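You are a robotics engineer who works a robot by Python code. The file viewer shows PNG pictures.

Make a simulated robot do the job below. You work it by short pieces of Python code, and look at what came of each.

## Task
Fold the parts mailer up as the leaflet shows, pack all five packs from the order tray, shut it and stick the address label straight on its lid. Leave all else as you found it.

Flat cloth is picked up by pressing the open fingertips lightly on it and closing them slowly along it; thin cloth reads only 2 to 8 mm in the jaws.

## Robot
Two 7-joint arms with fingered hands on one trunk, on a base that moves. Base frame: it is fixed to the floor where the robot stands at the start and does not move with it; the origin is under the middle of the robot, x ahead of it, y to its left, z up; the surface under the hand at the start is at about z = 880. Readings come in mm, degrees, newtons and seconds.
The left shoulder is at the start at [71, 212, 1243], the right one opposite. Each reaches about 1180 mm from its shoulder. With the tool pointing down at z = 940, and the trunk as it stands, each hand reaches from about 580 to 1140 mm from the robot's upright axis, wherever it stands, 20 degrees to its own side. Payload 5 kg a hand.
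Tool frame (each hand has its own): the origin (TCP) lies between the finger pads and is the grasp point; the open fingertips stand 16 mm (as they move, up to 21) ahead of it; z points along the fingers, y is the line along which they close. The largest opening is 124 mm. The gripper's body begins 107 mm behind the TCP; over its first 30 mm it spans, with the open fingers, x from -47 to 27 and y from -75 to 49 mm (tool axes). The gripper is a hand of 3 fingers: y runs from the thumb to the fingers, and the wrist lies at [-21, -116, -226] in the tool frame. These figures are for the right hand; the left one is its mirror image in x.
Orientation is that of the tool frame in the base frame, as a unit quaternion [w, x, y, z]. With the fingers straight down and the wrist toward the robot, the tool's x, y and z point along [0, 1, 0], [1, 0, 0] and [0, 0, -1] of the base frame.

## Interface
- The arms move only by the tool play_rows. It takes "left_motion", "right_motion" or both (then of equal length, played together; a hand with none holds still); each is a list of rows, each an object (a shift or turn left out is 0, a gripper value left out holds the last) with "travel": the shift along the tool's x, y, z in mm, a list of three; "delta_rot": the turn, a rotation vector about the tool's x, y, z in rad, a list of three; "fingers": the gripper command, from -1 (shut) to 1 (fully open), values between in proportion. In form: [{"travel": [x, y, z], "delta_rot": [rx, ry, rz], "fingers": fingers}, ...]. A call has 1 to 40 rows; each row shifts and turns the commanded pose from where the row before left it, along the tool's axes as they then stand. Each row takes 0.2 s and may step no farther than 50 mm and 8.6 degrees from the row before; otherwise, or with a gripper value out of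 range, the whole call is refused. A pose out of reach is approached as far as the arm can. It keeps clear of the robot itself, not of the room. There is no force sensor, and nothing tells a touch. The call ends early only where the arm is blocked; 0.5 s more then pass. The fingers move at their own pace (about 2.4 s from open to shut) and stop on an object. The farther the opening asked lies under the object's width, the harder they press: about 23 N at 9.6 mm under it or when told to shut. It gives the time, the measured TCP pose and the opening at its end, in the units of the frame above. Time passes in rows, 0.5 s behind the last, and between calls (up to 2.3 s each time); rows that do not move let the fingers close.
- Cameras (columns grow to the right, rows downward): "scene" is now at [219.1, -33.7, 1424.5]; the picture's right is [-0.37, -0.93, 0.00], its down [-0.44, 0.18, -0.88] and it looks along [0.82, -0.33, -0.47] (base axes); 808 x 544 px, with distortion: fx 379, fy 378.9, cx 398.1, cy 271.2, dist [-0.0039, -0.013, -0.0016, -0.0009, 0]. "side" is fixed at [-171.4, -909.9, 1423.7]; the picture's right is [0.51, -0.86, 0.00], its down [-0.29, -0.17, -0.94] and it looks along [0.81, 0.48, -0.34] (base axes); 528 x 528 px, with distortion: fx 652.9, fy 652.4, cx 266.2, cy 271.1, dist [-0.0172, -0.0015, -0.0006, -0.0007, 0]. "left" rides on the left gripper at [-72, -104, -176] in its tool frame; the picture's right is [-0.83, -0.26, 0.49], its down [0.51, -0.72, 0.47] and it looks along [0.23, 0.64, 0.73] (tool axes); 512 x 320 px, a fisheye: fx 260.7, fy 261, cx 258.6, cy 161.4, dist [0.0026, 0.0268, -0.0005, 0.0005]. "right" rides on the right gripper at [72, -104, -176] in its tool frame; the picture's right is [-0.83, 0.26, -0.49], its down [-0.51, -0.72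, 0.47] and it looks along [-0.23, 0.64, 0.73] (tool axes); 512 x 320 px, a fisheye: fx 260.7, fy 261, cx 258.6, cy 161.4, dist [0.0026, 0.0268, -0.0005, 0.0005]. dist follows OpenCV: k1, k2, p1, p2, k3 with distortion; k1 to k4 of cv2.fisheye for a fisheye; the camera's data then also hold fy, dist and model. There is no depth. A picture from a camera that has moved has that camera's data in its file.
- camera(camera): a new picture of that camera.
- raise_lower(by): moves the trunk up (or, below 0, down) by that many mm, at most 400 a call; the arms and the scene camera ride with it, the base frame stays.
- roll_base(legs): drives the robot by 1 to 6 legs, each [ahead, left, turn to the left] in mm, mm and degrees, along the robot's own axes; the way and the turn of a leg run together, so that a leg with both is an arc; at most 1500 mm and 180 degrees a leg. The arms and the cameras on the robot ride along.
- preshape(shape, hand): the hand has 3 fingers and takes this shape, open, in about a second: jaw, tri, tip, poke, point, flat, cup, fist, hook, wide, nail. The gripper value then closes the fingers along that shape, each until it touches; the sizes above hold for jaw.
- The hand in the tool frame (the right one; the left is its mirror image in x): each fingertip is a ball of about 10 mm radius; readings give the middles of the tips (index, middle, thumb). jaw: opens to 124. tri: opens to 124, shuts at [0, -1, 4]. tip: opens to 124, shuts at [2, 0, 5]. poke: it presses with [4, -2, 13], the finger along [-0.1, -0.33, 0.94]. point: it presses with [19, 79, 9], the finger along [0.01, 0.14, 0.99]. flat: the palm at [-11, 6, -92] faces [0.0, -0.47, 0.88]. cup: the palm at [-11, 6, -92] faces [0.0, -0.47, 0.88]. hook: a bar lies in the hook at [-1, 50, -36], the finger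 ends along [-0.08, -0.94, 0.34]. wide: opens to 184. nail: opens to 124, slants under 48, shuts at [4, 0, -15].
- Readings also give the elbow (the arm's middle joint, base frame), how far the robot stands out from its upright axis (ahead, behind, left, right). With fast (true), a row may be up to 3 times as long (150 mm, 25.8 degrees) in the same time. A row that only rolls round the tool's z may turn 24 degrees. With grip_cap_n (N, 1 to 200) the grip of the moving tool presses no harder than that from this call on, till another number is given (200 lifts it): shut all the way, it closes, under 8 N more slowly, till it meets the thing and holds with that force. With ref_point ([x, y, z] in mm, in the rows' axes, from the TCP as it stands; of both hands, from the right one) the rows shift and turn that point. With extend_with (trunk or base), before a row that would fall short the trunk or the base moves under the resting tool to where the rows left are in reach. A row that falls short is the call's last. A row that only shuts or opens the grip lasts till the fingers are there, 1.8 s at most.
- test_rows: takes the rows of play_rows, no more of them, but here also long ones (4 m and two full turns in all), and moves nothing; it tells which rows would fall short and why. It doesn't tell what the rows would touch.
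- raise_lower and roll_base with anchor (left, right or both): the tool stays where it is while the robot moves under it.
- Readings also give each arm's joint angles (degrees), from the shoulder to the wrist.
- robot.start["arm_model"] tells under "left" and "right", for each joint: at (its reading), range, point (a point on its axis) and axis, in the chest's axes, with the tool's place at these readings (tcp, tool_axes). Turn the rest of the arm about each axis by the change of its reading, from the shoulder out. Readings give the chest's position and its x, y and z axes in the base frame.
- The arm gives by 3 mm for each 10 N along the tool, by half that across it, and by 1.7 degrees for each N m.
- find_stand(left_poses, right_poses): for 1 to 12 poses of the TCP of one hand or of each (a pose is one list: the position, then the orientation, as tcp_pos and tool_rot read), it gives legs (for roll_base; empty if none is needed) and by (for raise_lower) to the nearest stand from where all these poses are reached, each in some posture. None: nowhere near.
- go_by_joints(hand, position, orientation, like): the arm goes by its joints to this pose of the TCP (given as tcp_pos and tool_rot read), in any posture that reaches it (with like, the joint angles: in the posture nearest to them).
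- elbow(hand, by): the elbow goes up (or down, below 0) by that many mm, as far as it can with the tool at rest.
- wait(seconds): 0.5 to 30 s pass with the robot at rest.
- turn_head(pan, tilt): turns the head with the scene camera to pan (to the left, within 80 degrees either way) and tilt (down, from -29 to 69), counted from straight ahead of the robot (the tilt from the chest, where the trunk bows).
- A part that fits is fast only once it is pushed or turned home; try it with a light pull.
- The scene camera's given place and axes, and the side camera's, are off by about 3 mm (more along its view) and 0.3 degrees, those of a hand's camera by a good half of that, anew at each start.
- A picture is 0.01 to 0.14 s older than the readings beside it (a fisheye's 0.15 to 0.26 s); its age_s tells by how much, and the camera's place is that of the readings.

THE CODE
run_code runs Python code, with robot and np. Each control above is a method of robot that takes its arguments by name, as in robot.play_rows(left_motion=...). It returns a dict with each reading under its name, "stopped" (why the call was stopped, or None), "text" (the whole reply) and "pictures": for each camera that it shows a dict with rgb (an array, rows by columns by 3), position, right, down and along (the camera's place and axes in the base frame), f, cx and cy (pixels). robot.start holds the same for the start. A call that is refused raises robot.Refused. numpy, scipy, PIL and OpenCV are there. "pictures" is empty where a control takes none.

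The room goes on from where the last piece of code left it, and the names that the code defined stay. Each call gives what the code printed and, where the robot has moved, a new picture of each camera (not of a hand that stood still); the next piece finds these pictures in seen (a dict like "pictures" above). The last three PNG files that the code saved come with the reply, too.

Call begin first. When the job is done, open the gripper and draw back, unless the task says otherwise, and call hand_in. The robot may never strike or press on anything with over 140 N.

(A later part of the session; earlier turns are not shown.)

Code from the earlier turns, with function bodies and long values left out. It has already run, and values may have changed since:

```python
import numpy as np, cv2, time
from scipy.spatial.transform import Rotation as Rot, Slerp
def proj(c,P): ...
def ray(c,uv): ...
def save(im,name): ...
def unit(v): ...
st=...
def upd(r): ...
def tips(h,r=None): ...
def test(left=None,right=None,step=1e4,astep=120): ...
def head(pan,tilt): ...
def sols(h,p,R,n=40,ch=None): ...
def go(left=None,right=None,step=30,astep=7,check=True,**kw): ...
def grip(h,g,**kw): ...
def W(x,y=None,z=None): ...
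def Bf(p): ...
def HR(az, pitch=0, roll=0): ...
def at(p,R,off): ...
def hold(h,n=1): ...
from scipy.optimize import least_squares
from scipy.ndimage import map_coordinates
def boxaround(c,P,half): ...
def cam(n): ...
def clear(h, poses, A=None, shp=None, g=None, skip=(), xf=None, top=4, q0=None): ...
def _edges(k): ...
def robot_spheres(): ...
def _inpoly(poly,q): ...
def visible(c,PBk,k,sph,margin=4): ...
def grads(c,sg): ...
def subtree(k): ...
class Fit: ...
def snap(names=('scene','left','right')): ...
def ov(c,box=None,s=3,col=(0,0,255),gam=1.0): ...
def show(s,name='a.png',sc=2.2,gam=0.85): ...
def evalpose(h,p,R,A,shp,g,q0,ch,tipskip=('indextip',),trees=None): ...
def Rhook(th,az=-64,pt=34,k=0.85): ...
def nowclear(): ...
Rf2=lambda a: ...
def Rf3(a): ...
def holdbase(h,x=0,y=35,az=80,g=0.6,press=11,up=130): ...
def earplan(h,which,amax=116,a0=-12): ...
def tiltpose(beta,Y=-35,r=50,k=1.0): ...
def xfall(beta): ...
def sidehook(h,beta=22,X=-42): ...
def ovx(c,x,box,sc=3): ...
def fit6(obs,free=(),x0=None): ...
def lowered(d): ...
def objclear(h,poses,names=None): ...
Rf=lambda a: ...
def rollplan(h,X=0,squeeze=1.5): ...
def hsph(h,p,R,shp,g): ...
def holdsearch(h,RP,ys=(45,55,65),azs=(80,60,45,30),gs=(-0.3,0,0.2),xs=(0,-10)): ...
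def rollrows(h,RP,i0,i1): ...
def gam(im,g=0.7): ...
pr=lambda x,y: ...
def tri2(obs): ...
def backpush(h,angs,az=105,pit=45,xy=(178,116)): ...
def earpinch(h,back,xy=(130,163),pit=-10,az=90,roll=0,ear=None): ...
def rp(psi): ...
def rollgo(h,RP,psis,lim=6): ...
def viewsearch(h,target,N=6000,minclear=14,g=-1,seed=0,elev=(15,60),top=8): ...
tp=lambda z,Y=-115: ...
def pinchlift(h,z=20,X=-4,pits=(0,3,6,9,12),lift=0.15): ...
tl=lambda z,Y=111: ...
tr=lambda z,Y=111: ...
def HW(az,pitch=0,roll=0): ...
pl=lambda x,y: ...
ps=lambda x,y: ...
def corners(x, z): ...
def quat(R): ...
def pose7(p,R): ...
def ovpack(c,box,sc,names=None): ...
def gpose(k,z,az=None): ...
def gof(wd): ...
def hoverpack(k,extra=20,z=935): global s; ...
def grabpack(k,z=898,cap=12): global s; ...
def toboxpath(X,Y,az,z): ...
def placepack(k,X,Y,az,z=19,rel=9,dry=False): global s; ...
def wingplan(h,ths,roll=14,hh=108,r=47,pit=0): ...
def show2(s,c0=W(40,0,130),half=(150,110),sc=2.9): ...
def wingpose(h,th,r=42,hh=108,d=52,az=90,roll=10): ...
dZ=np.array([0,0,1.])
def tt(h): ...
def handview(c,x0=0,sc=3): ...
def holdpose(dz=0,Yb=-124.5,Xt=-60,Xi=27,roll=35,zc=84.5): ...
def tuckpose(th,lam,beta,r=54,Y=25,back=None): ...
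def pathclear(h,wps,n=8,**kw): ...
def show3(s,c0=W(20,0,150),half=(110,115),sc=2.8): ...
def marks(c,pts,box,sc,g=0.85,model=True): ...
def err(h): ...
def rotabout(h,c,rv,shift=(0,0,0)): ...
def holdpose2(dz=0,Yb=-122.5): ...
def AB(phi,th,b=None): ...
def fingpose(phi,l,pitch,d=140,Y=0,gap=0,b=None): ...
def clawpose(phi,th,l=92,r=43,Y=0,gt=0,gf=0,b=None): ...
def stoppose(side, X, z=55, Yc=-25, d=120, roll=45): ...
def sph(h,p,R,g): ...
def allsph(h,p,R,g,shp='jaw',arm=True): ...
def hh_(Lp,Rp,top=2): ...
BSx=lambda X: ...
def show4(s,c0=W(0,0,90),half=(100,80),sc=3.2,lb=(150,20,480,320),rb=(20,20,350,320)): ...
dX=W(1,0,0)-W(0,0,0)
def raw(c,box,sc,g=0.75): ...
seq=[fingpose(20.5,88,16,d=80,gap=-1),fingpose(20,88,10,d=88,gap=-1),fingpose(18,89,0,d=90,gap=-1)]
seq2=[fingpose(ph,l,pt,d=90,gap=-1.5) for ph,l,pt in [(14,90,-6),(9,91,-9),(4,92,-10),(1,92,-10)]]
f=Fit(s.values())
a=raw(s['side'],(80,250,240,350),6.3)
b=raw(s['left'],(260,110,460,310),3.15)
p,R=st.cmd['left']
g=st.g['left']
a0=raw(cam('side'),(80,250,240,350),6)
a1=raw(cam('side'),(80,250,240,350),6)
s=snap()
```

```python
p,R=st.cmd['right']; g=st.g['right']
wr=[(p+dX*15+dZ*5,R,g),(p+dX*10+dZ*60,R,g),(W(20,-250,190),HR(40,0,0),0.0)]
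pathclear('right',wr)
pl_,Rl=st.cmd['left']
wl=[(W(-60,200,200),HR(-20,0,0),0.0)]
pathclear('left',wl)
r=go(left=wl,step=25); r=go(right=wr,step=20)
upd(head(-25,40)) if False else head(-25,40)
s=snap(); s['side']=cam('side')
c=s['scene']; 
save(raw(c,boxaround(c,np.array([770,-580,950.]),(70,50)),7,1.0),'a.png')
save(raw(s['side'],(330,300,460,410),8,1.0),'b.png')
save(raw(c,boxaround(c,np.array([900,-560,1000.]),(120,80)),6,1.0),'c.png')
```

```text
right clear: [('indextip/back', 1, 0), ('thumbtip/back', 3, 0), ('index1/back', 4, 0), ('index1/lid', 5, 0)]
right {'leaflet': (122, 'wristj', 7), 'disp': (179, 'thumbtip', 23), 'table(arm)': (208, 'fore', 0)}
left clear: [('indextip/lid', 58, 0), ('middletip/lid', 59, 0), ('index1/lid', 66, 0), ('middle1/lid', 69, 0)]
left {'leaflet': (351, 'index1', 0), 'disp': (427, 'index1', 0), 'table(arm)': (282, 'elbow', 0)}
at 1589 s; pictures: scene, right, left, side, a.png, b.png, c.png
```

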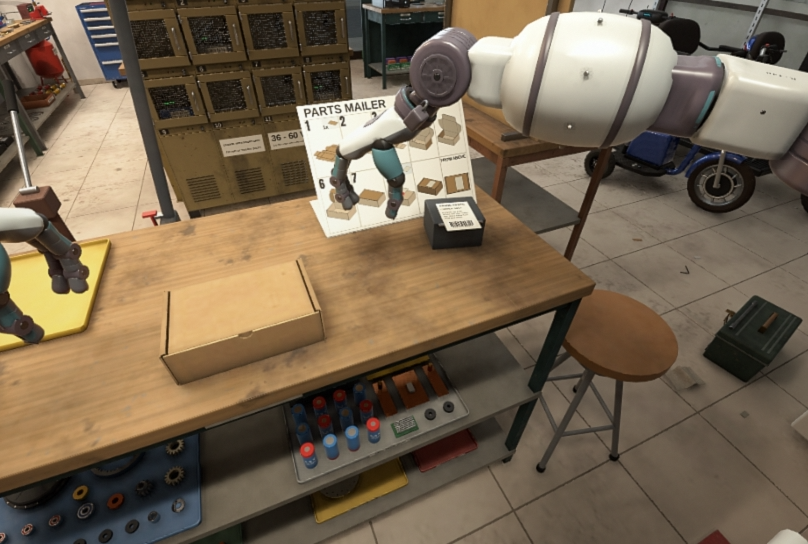

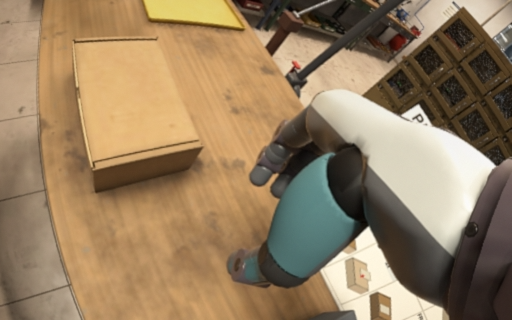

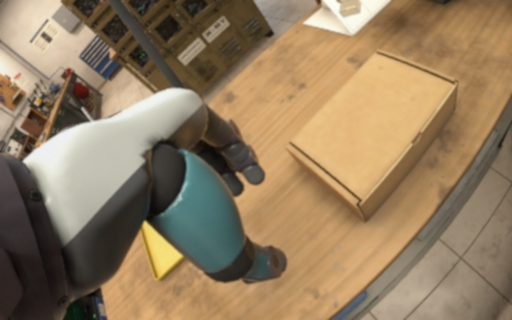

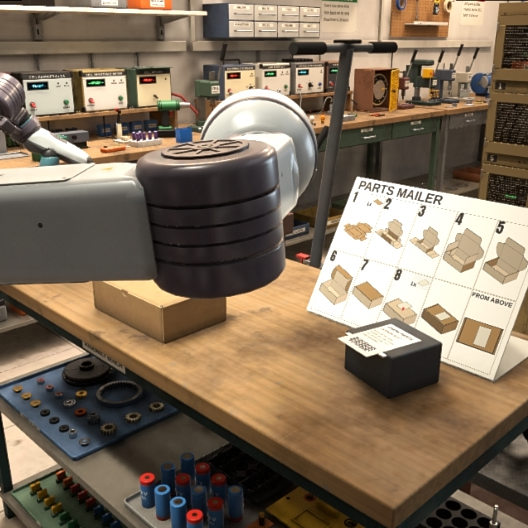

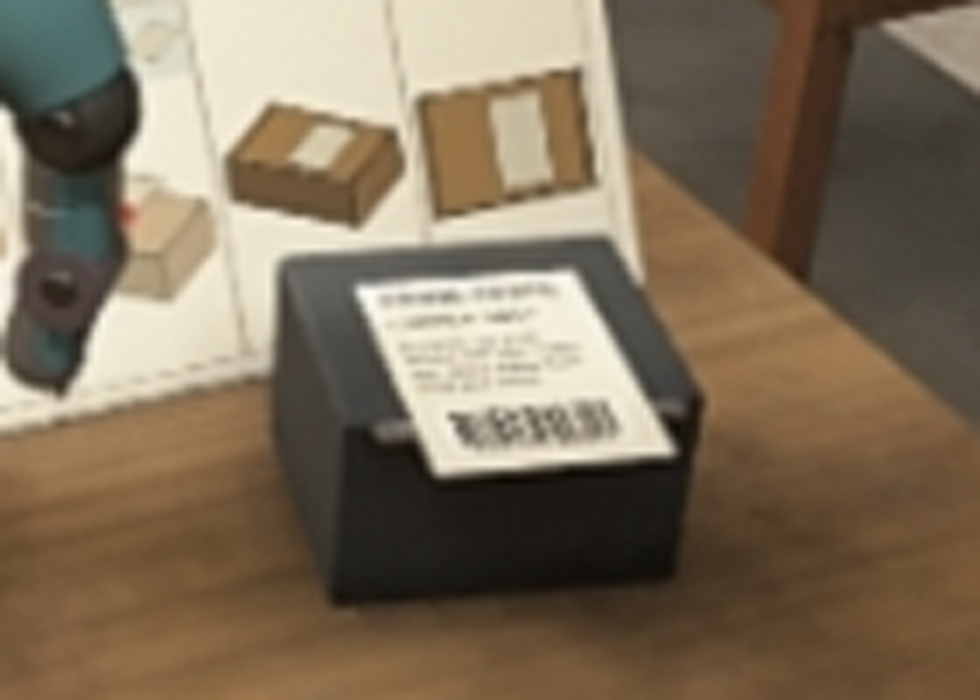

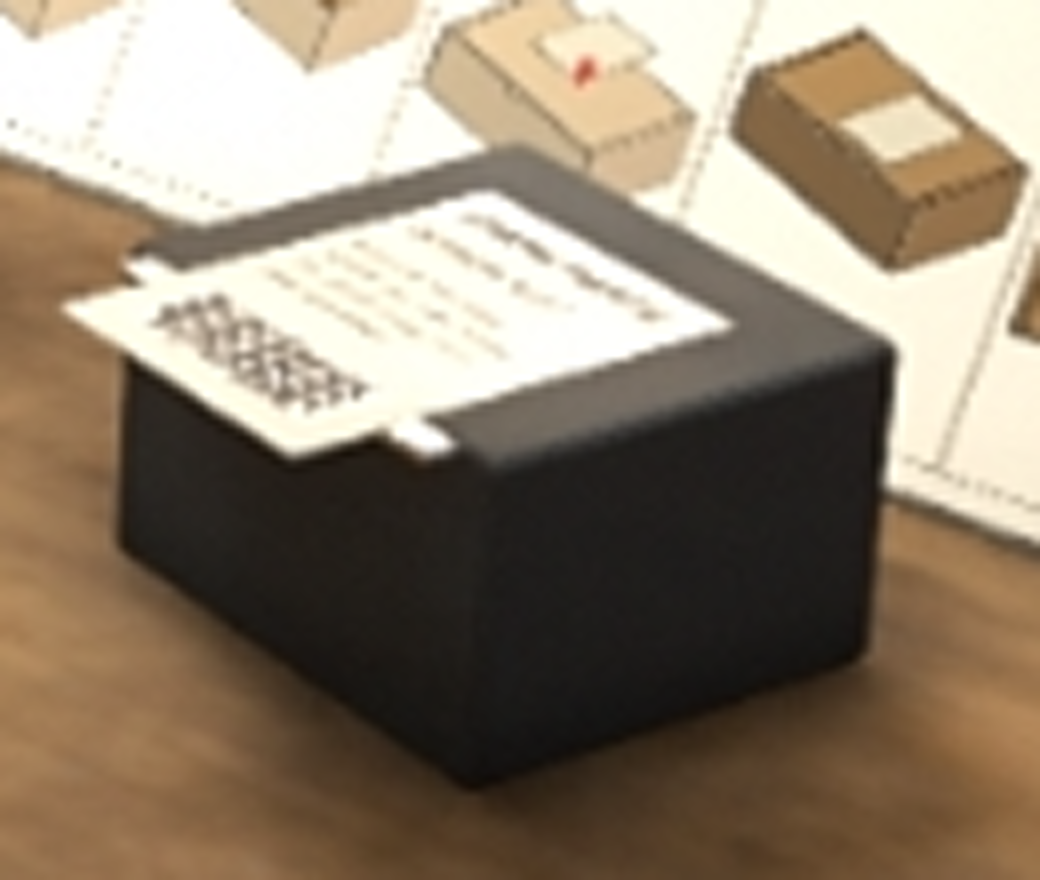

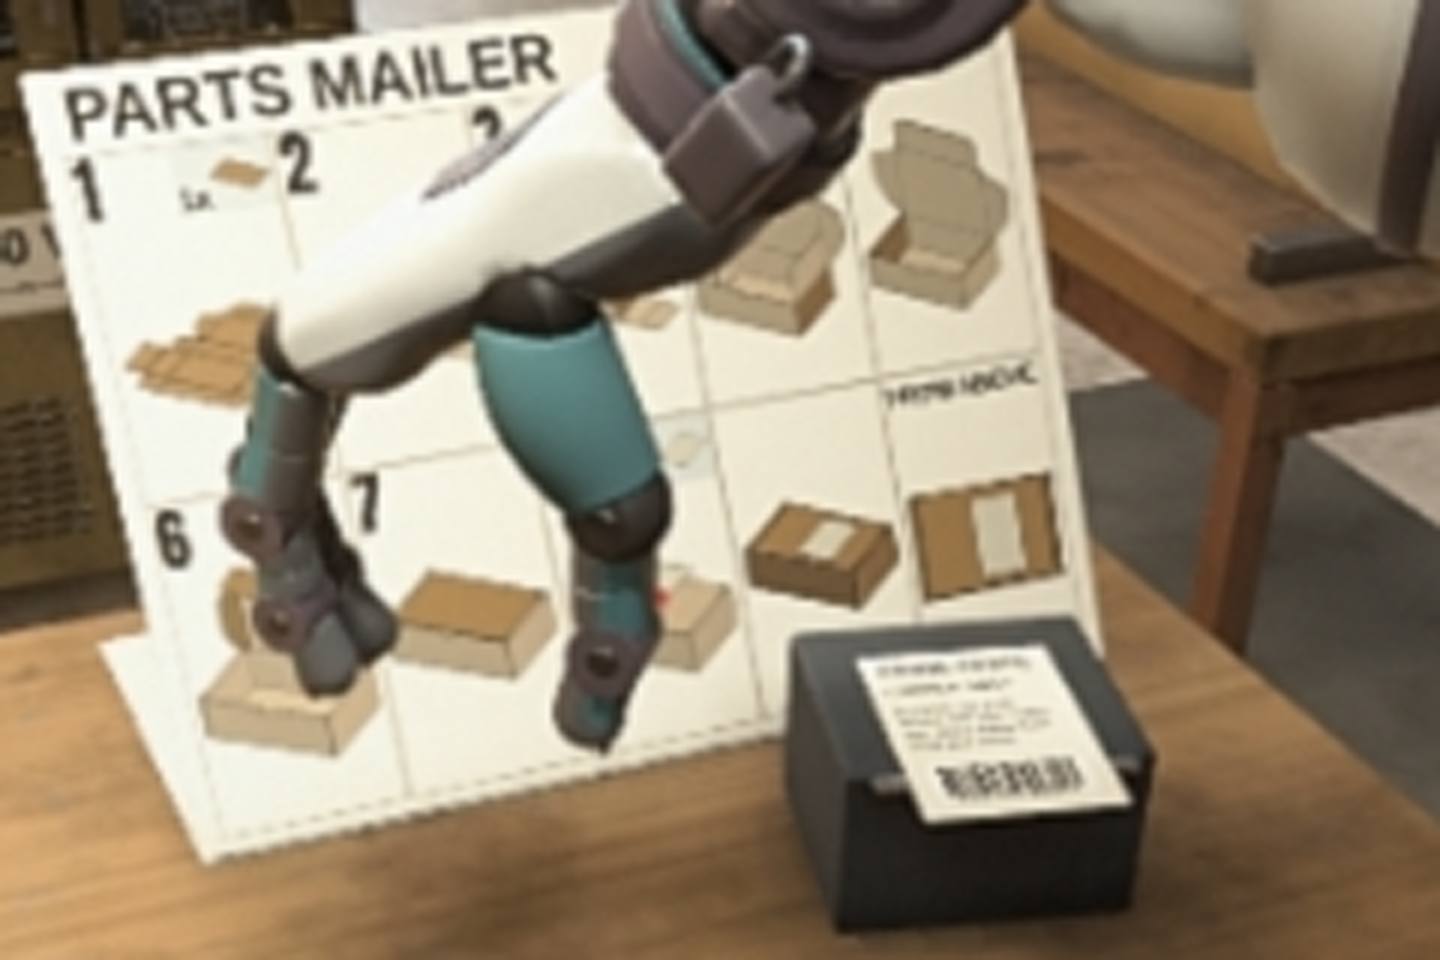

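```python
LC=np.array([[730.6,-514,952],[693,-580.6,952],[796.3,-636.3,952],[830.6,-570.5,952]])
Lf=(LC[0]+LC[1])/2; Lb=(LC[2]+LC[3])/2; la=np.degrees(np.arctan2(*(Lb-Lf)[[1,0]])); print(Lf,la,np.linalg.norm(Lb-Lf))
def PU(yaw,tilt,bank=0):
    a=np.radians(yaw); t=np.radians(tilt)
    z=np.array([np.cos(a)*np.cos(t),np.sin(a)*np.cos(t),-np.sin(t)]); x=np.array([np.sin(a),-np.cos(a),0]); y=np.cross(z,x)
    R=np.stack([x,y,z],1); return R@Rot.from_rotvec([0,0,np.radians(bank)]).as_matrix()
print(np.round(PU(0,0),2))
u=np.array([np.cos(np.radians(la)),np.sin(np.radians(la)),0])
hov=(Lf-u*70+dZ*60,PU(la,15),-0.5)
grab=(Lf+u*8,PU(la,5),-0.5)
place=(W(-50,-18,105),PU(st.Byaw,16),-1)
q0=np.array(st.last['right_joint angles']); print(q0)
for nm,w in [('hov',hov),('grab',grab),('place',place)]:
    S_=sols('right',w[0],w[1],n=30)
    print(nm,len(S_))
    for x in S_[:8]: print('   ',np.round(x[0] if isinstance(x,tuple) else x,0))
mid=(W(0,-300,220),HR(110,-10,-20),-0.5)
print(test(right=[mid,hov,grab,(grab[0]+dZ*80,PU(la,16),-1),place]))
```

```text
[ 711.8 -547.3  952. ] -28.8940315815215 116.10311150008005
[[ 0.  0.  1.]
 [-1.  0.  0.]
 [ 0. -1.  0.]]
[126.1  59.7 -95.7 103.4  92.2 -54.2   4.7]
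hov 29
    19.0
    19.0
    19.0
    19.0
    19.0
    19.0
    19.0
    19.0
grab 27
    29.0
    29.0
    29.0
    29.0
    29.0
    29.0
    29.0
    27.0
place 14
    21.0
    20.0
    20.0
    14.0
    13.0
    11.0
    7.0
    6.0
every row is in reach
right fingertips at the last pose, as now bent (base frame): [[723.0, -98.0, 945.0], [727.0, -74.0, 945.0], [746.0, -94.0, 1025.0]]
at 1589 s; pictures: scene, side
```

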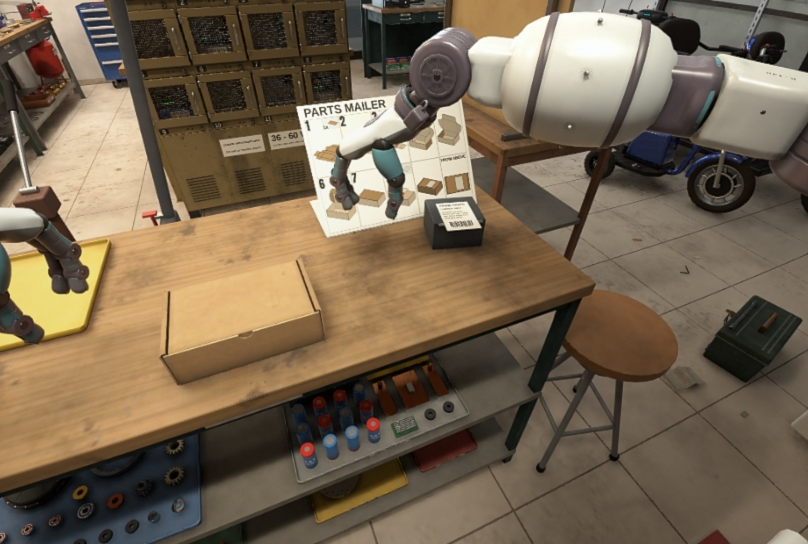

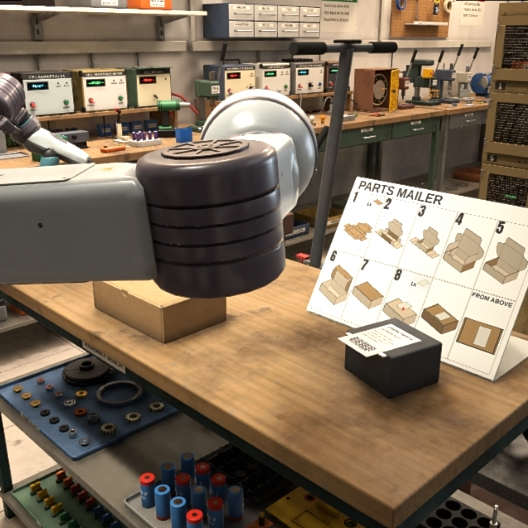

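```python
mid=(W(-60,-300,220),HR(110,-10,-20),-0.5)
hov=(Lf-u*80+dZ*70,PU(la,15),-0.5)
pathclear('right',[mid,hov])
t=test(right=[mid,hov]); print(t[:60]); assert 'every row' in t
r=go(right=[mid,hov],step=25,astep=7)
print(st.last['right_joint angles'],st.last['right_elbow'])
s=snap(); s['side']=cam('side')
save(raw(s['right'],(0,0,512,320),3,0.9),'a.png')
```

```text
right clear: [('middle0/table', 88, 15), ('middle1/table', 90, 15), ('indextip/disp', 94, 15), ('middletip/disp', 95, 15)]
right {'leaflet': (239, 'middle1', 0), 'disp': (92, 'indextip', 15), 'table(arm)': (262, 'wristj', 15)}
every row is in reach
right fingertips at the last pose, as 
[119.9, 76.9, -100.8, 126.8, 49.1, -70.5, -105.0] [118.9, -638.4, 1246.4]
at 1595 s; pictures: scene, right, side, a.png
```

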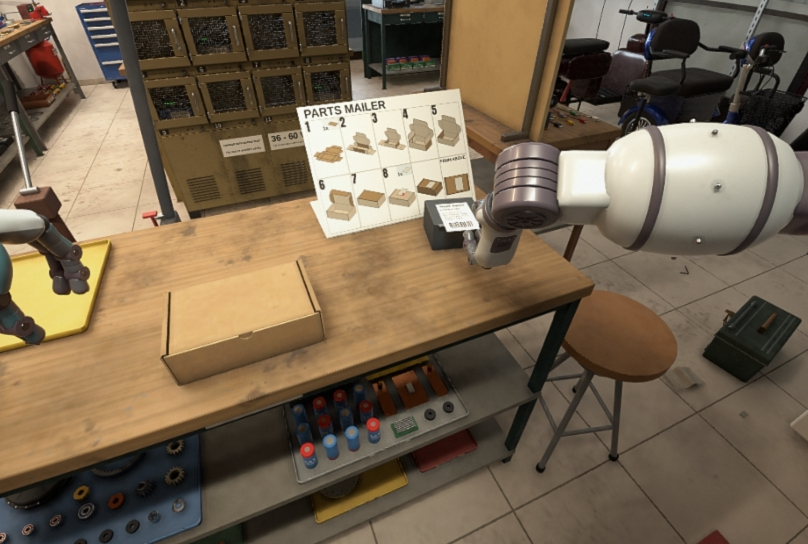

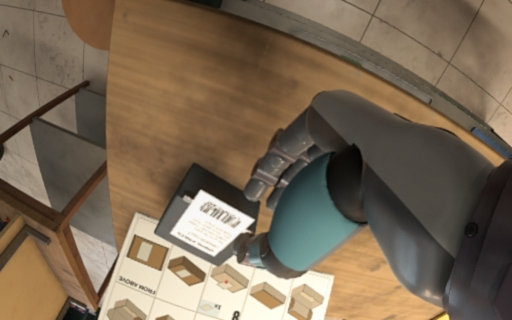

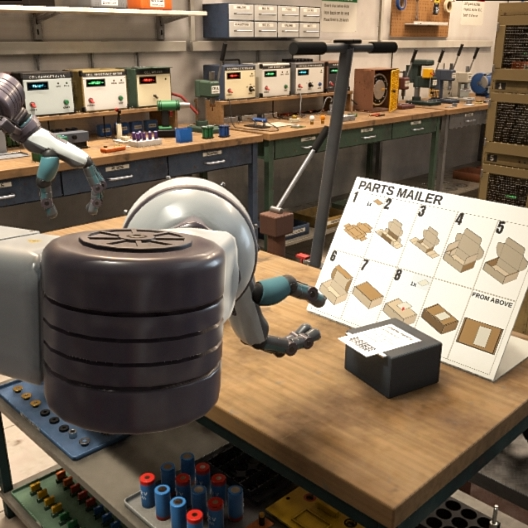

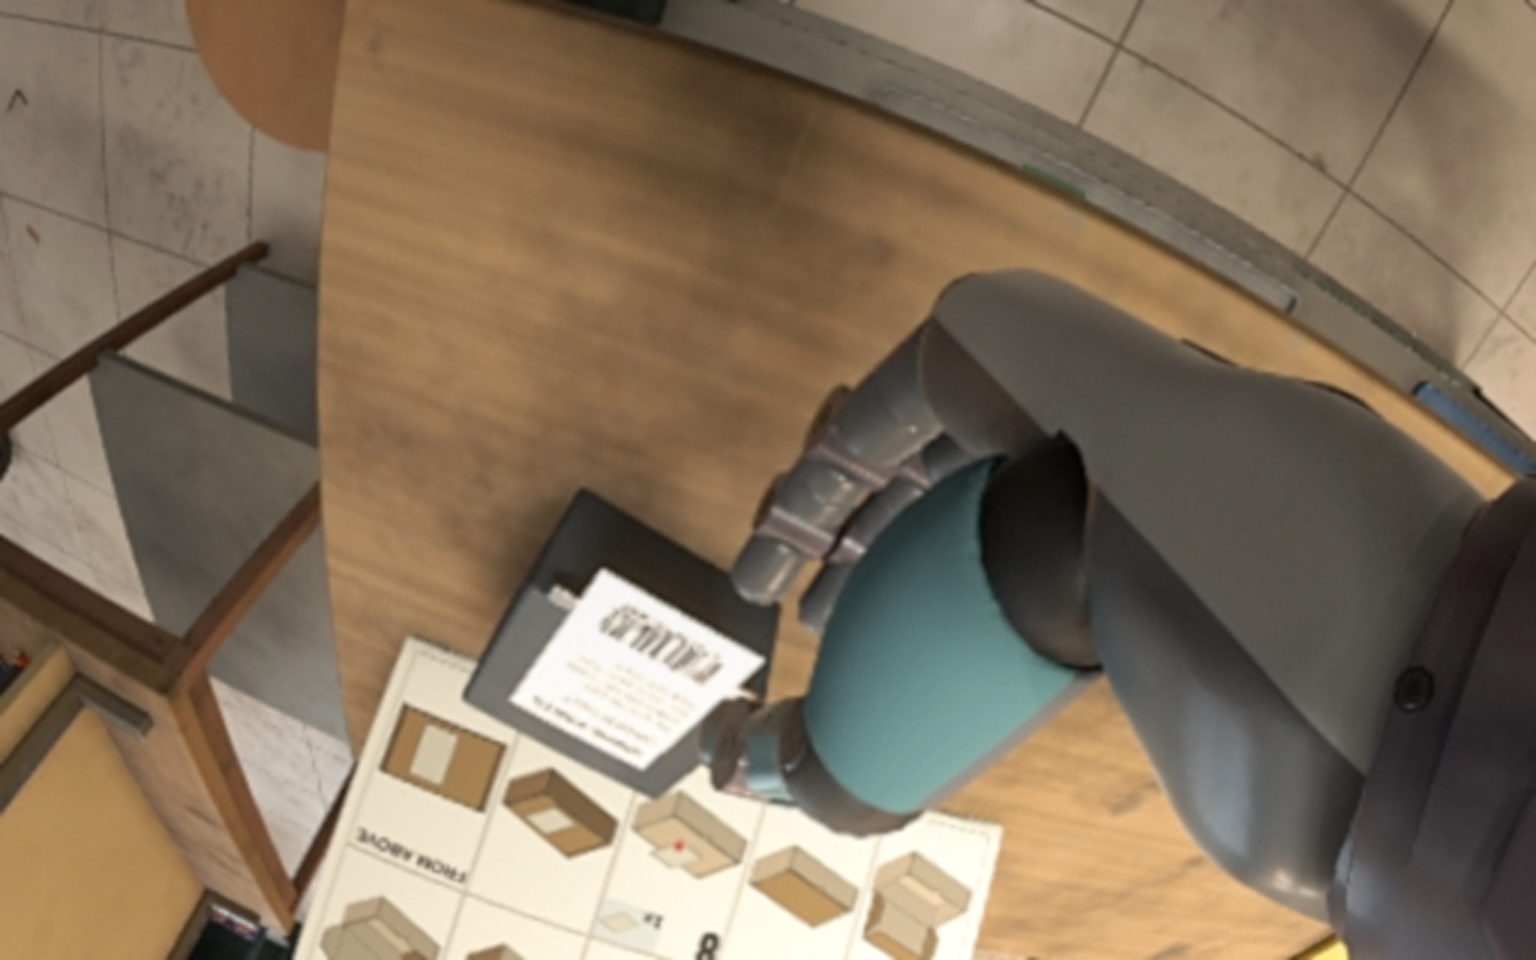

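```python
def quadfit(c,P4,skip=(),srch=3.0,chan=2):
    # refine the four edges of a bright quad near the projection of P4; returns edge points per side
    img=c['rgb'][...,chan].astype(float); out=[]
    for i in range(4):
        if i in skip: out.append(np.zeros((0,2))); continue
        ts=np.linspace(0.1,0.9,17); P=P4[i][None]*(1-ts[:,None])+P4[(i+1)%4][None]*ts[:,None]
        uv=proj(c,P); cen=proj(c,P4.mean(0)[None])[0]; d=uv[-1]-uv[0]; n=np.array([d[1],-d[0]]); n/=np.linalg.norm(n)
        if n@(uv.mean(0)-cen)<0: n=-n
        o=np.arange(-srch,srch+0.01,0.1); pts=[]
        for q in uv:
            v=map_coordinates(img,[q[1]+o*n[1],q[0]+o*n[0]],order=3); gr=-np.gradient(v); k=np.argmax(gr)
            if 0<k<len(o)-1 and gr[k]>1.2: pts.append(q+o[k]*n)
        out.append(np.array(pts).reshape(-1,2))
    return out
def labelP(x):
    cx,cy,cz,yaw,Lh,Wh,pit,rol=x
    R=Rot.from_euler('ZYX',[yaw,pit,rol],degrees=True).as_matrix()
    return np.array([cx,cy,cz])+np.array([[-Lh,Wh,0],[-Lh,-Wh,0],[Lh,-Wh,0],[Lh,Wh,0]])@R.T
def labfit(cams,x0,free,it=3,skip={},srch=3.0):
    x=np.array(x0,float)
    for k in range(it):
        E=[(c,quadfit(c,labelP(x),skip.get(n,()),srch if k==0 else 2.0)) for n,c in cams.items()]
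        def res_(v):
            y=x.copy(); y[free]=v; P=labelP(y); r=[]
            for c,e in E:
                for i in range(4):
                    if len(e[i])==0: continue
                    n=np.cross(P[i]-c['position'],P[(i+1)%4]-c['position']); n/=np.linalg.norm(n)
                    r+=[(unit(ray(c,q))@n)*c['f'] for q in e[i]]
            return np.array(r)
        o=least_squares(res_,x[free],loss='soft_l1',f_scale=0.4); x[free]=o.x
    return x,np.sqrt(np.mean(o.fun**2)),len(o.fun)
print(ray(s['right'],(200,200)))
x0=[762.6,-575.3,952,la,58,38,0,0]
cams={k:s[k] for k in ['scene','right','side']}
xl,rm,n=labfit(cams,x0,list(range(8))); print(np.round(xl,1),rm,n)
for k in cams:
    y,rm,n=labfit({k:cams[k]},[*xl[:6],0,0],[0,1,3,4,5]); print(k,np.round(y,1),round(rm,2),n)
def drawq(c,P,half=(45,35),sc=8):
    b=boxaround(c,P.mean(0),half); im=raw(c,b,sc,1.0).copy()
    for q in proj(c,P): cv2.circle(im,(int((q[0]+0.5-b[0])*sc),int((q[1]+0.5-b[1])*sc)),4,(255,0,0),1)
    return im
ims=[drawq(c,labelP(xl),(55,45),6) for c in cams.values()]; hh=min(i.shape[0] for i in ims); save(np.hstack([i[:hh] for i in ims]),'a.png')
```

```text
[ 0.7 -0.3 -0.7]
[ 758.7 -573.9  953.9  -29.2   58.6   38.8    0.2   -0. ] 0.5827966648369943 203
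scene [ 757.7 -572.1  953.9  -29.2   58.    38.5    0.     0. ] 0.18 68
right [ 758.  -574.2  953.9  -29.4   58.2   38.5    0.     0. ] 0.12 67
side [ 761.7 -574.3  953.9  -29.3   58.1   39.     0.     0. ] 0.22 66
at 1595 s; pictures: a.png
```

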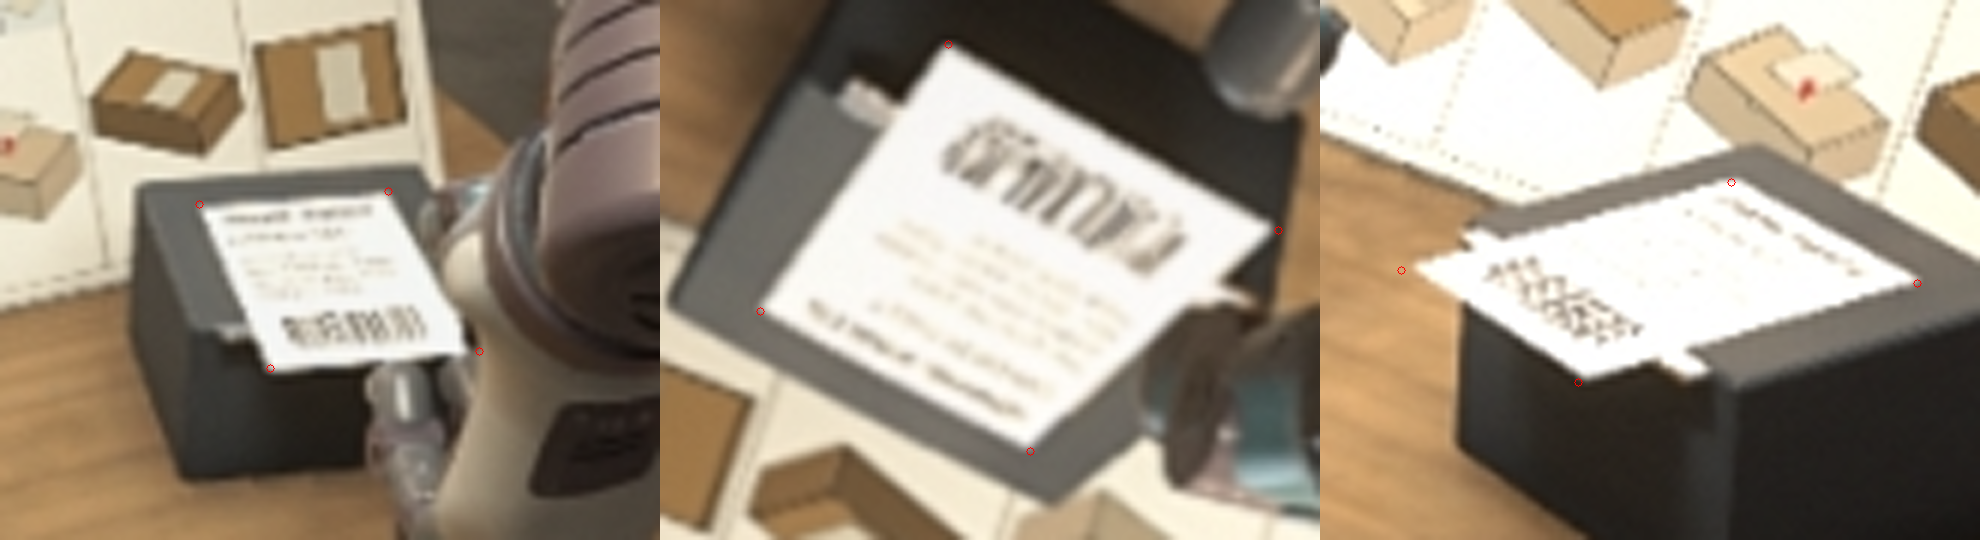

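```python
LX=np.array([758.2,-574.0,953.5,-29.3,58.2,38.5,0,0]); la=LX[3]
u=np.array([np.cos(np.radians(la)),np.sin(np.radians(la)),0]); v=np.array([-u[1],u[0],0]); Lc=LX[:3]; Lf=Lc-u*58.2
def topview(c,o,u,v,us,vs,sc=4,grid=10):
    U,V=np.meshgrid(np.arange(us[1],us[0],-1/sc),np.arange(vs[1],vs[0],-1/sc),indexing='ij')
    P=o+U[...,None]*u+V[...,None]*v; uv=proj(c,P.reshape(-1,3)).reshape(*U.shape,2).astype(np.float32)
    im=gam(cv2.remap(c['rgb'],uv[...,0],uv[...,1],cv2.INTER_CUBIC),0.8).copy()
    for a in range(int(np.ceil(us[0]/grid))*grid,us[1],grid):
        y=int((us[1]-a)*sc); cv2.line(im,(0,y),(14 if a else 40,y),(255,0,0),1); cv2.putText(im,str(a),(16,y+4),0,0.35,(255,255,0),1)
    for a in range(int(np.ceil(vs[0]/grid))*grid,vs[1],grid):
        x=int((vs[1]-a)*sc); cv2.line(im,(x,0),(x,14 if a else 40),(255,0,0),1)
    return im
save(np.hstack([topview(s[k],Lf,u,v,(-20,150),(-75,75)) for k in ['scene','right','side']]),'a.png')
```

```text
at 1595 s; pictures: a.png
```

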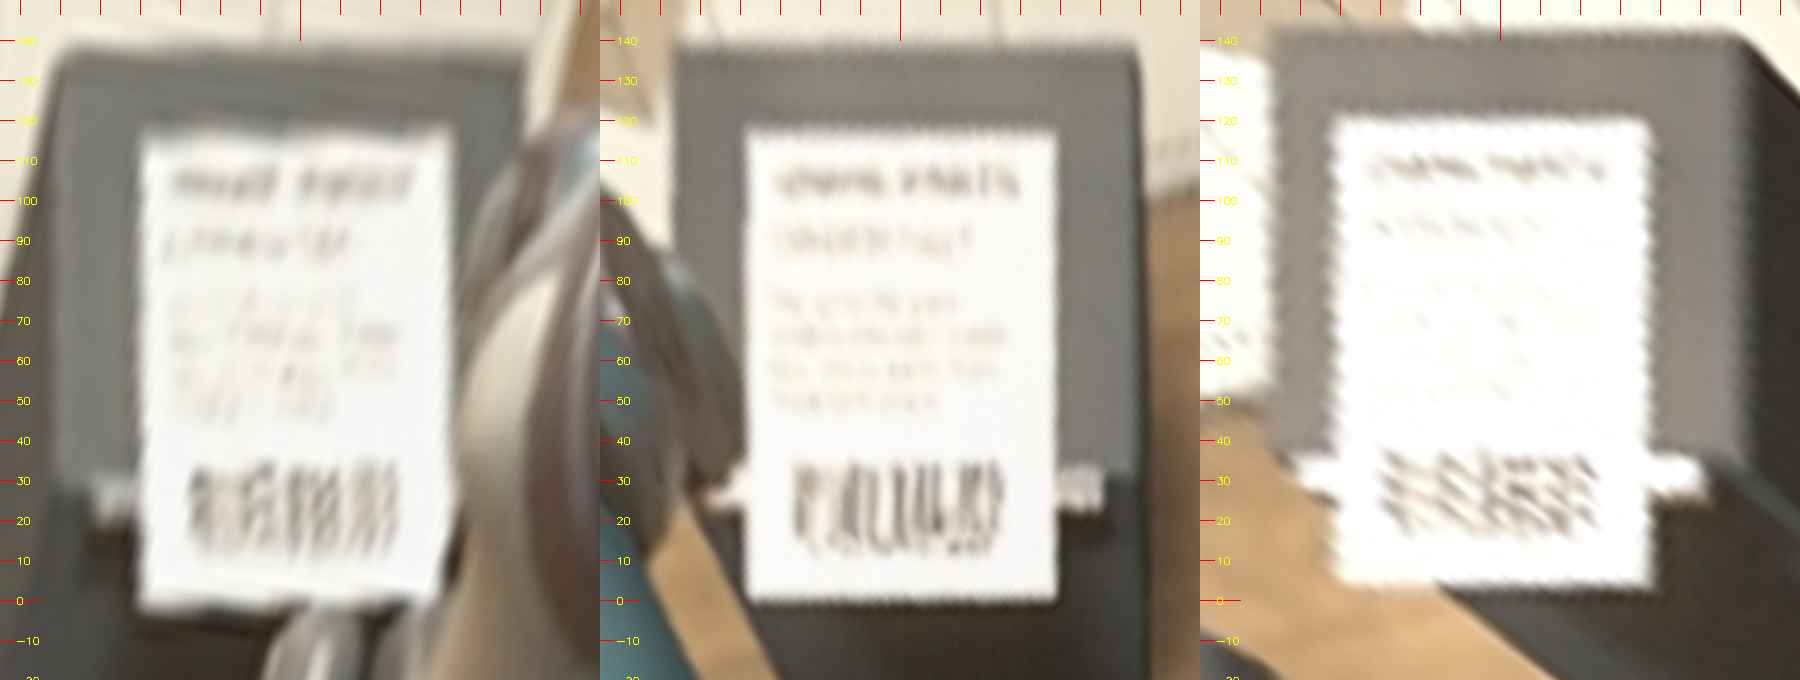

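```python
Rg=PU(la,4)
def labgrab(uu,dz=0): return at(Lf+u*uu+dZ*dz,Rg,[0,-0.5,4.5])
wr=[(labgrab(-35,15),Rg,-0.6),(labgrab(-25),Rg,-0.6),(labgrab(10),Rg,-0.6)]
pathclear('right',wr)
t=test(right=wr); print(t[:60]); assert 'every row' in t
r=go(right=wr[:2],step=20); r=go(right=wr[2:],step=6)
tl_=np.array([[(t-Lf)@u,(t-Lf)@v,t[2]-Lf[2]] for t in tips('right')]); print(np.round(tl_,1))
s=snap(); s['side']=cam('side')
a=marks(s['side'],tips('right'),(290,290,410,400),6,g=1.0,model=False); b=marks(s['right'],tips('right'),(130,130,330,320),3.5,model=False)
save(np.hstack([a[:660],b[:660]]),'a.png')
```

```text
right clear: [('middletip/disp', 0, 23), ('indextip/disp', 1, 23), ('index1/disp', 9, 23), ('middle0/table', 12, 15)]
right {'leaflet': (176, 'middletip', 23), 'disp': (0, 'middletip', 23), 'table(arm)': (144, 'wristj', 22)}
every row is in reach
right fingertips at the last pose, as 
[[  8.   -8.1 -23.1]
 [  8.   17.1 -21.7]
 [ 10.7   0.6  22.8]]
at 1599 s; pictures: scene, right, side, a.png
```

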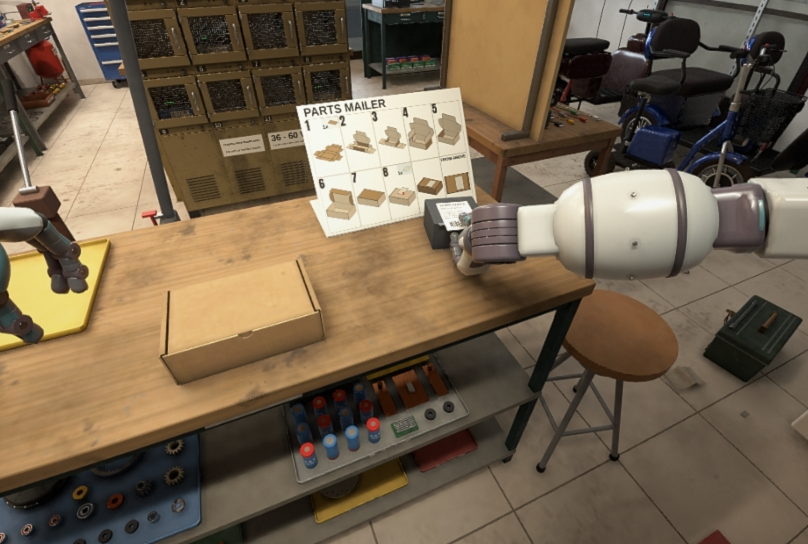

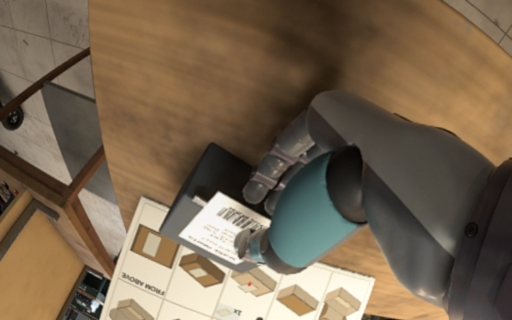

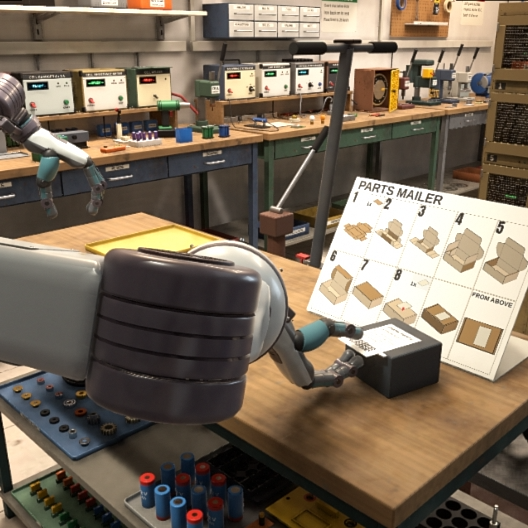

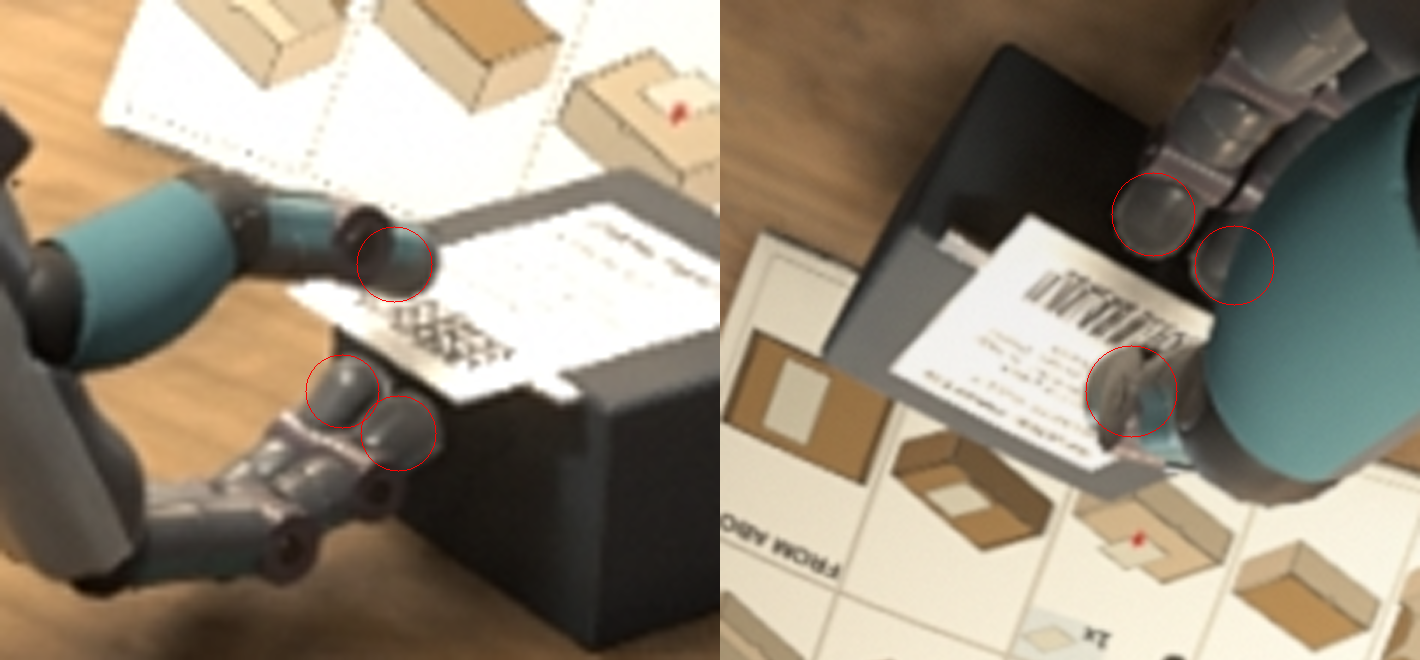

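```python
r=go(right=[(labgrab(12),Rg,-0.6)])
r=grip('right',-1,grip_cap_n=14); hold('right',2); err('right')
tl_=np.array([[(t-Lf)@u,(t-Lf)@v,t[2]-Lf[2]] for t in tips('right')]); print(np.round(tl_,1))
s=snap(); s['side']=cam('side')
a=marks(s['side'],tips('right'),(290,290,450,400),6,g=1.0,model=False); b=marks(s['right'],tips('right'),(130,130,330,320),3.5,model=False)
save(np.hstack([a[:660],b[:660]]),'a.png')
```

```text
right err [2.  0.3 1.8] rot [-0.1  0.4  0.2] tips [[38.9, -476.6, 68.5], [46.4, -452.5, 68.4], [42.4, -468.1, 85.3]] open 0.5
[[12.6 -7.9 -5. ]
 [12.9 17.4 -5.1]
 [13.5  1.2 11.8]]
at 1601 s; pictures: scene, right, side, a.png
```

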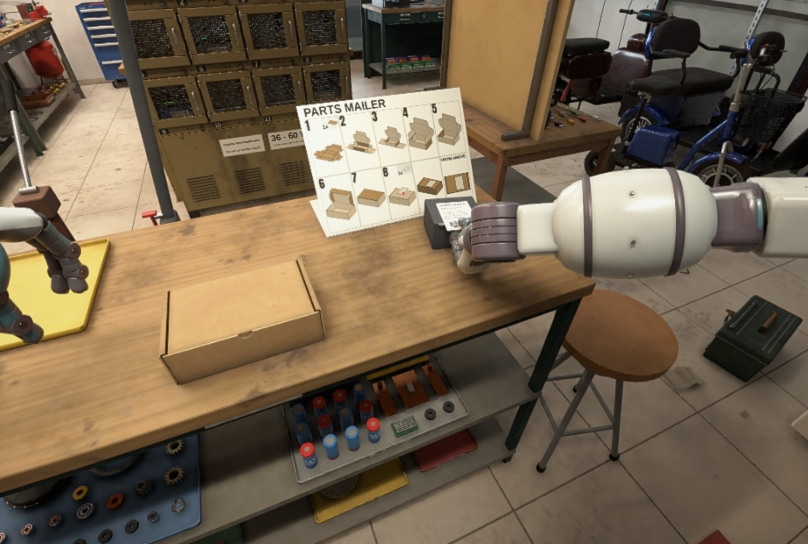

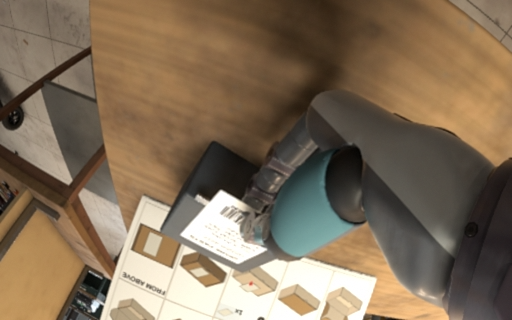

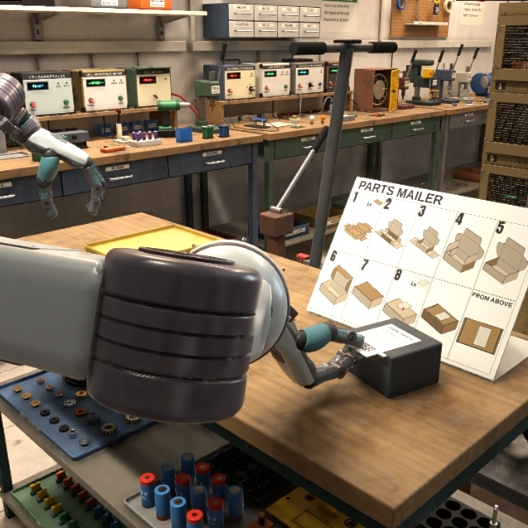

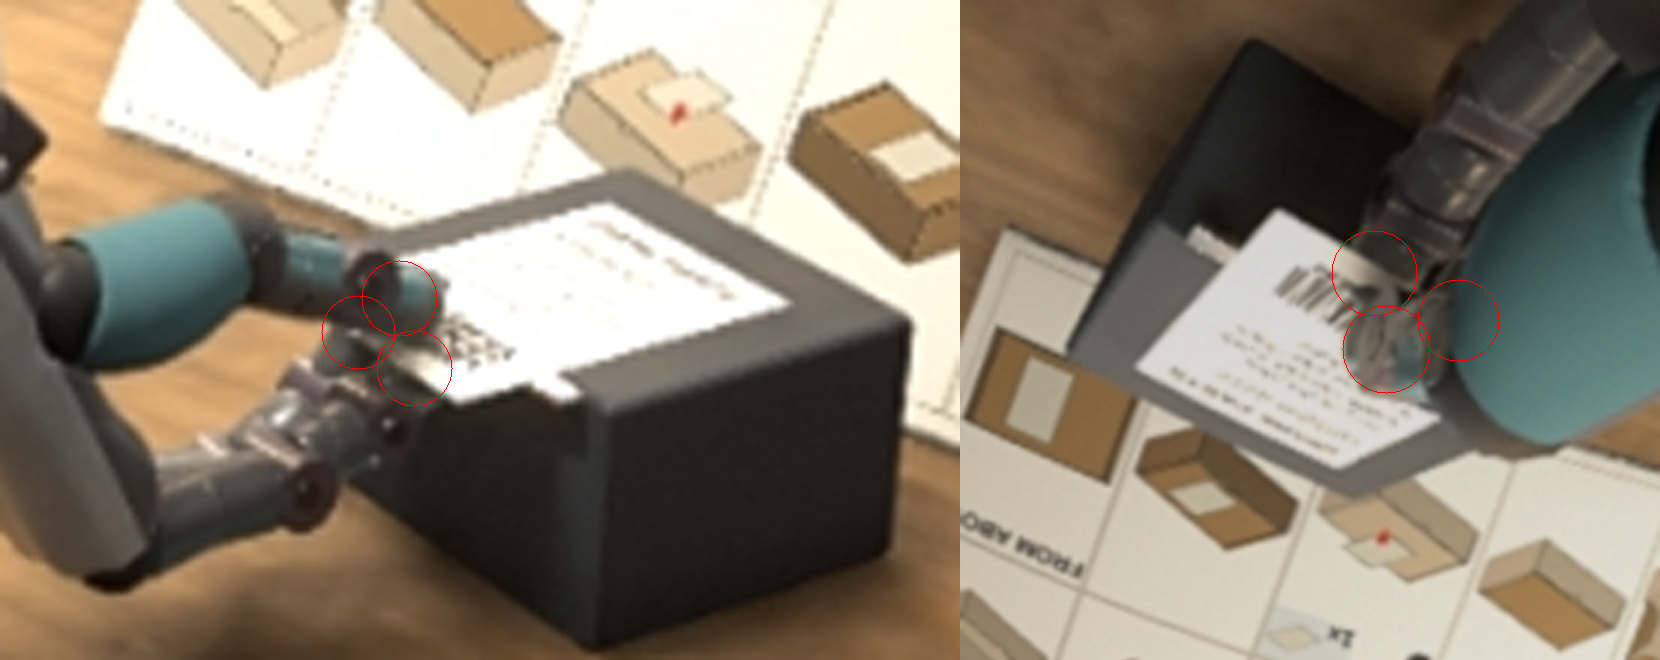

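```python
pg=st.cmd['right'][0].copy()
piv=Lc+u*58
def peel(a,up=0,back=0):
    Q=Rot.from_rotvec(v*np.radians(a)).as_matrix()
    return piv+Q@(pg-piv)+dZ*up-u*back,Q@Rg,-1
print(np.round(peel(8)[0]-pg,1))
r=go(right=[peel(4,1),peel(8,2,1)],step=3,astep=2); err('right')
s=snap(); s['side']=cam('side')
a=raw(s['side'],(290,290,450,400),6,1.0); b=raw(s['right'],(130,130,330,320),3.5,0.85)
save(np.hstack([a[:660],b[:660]]),'a.png')
```

```text
[ 0.9 -0.5 15.1]
right err [0.7 1.1 1. ] rot [-0.   0.1 -0.3] tips [[36.6, -475.6, 84.4], [43.2, -453.7, 84.7], [42.4, -467.8, 101.0]] open 0.3
at 1603 s; pictures: scene, right, side, a.png
```

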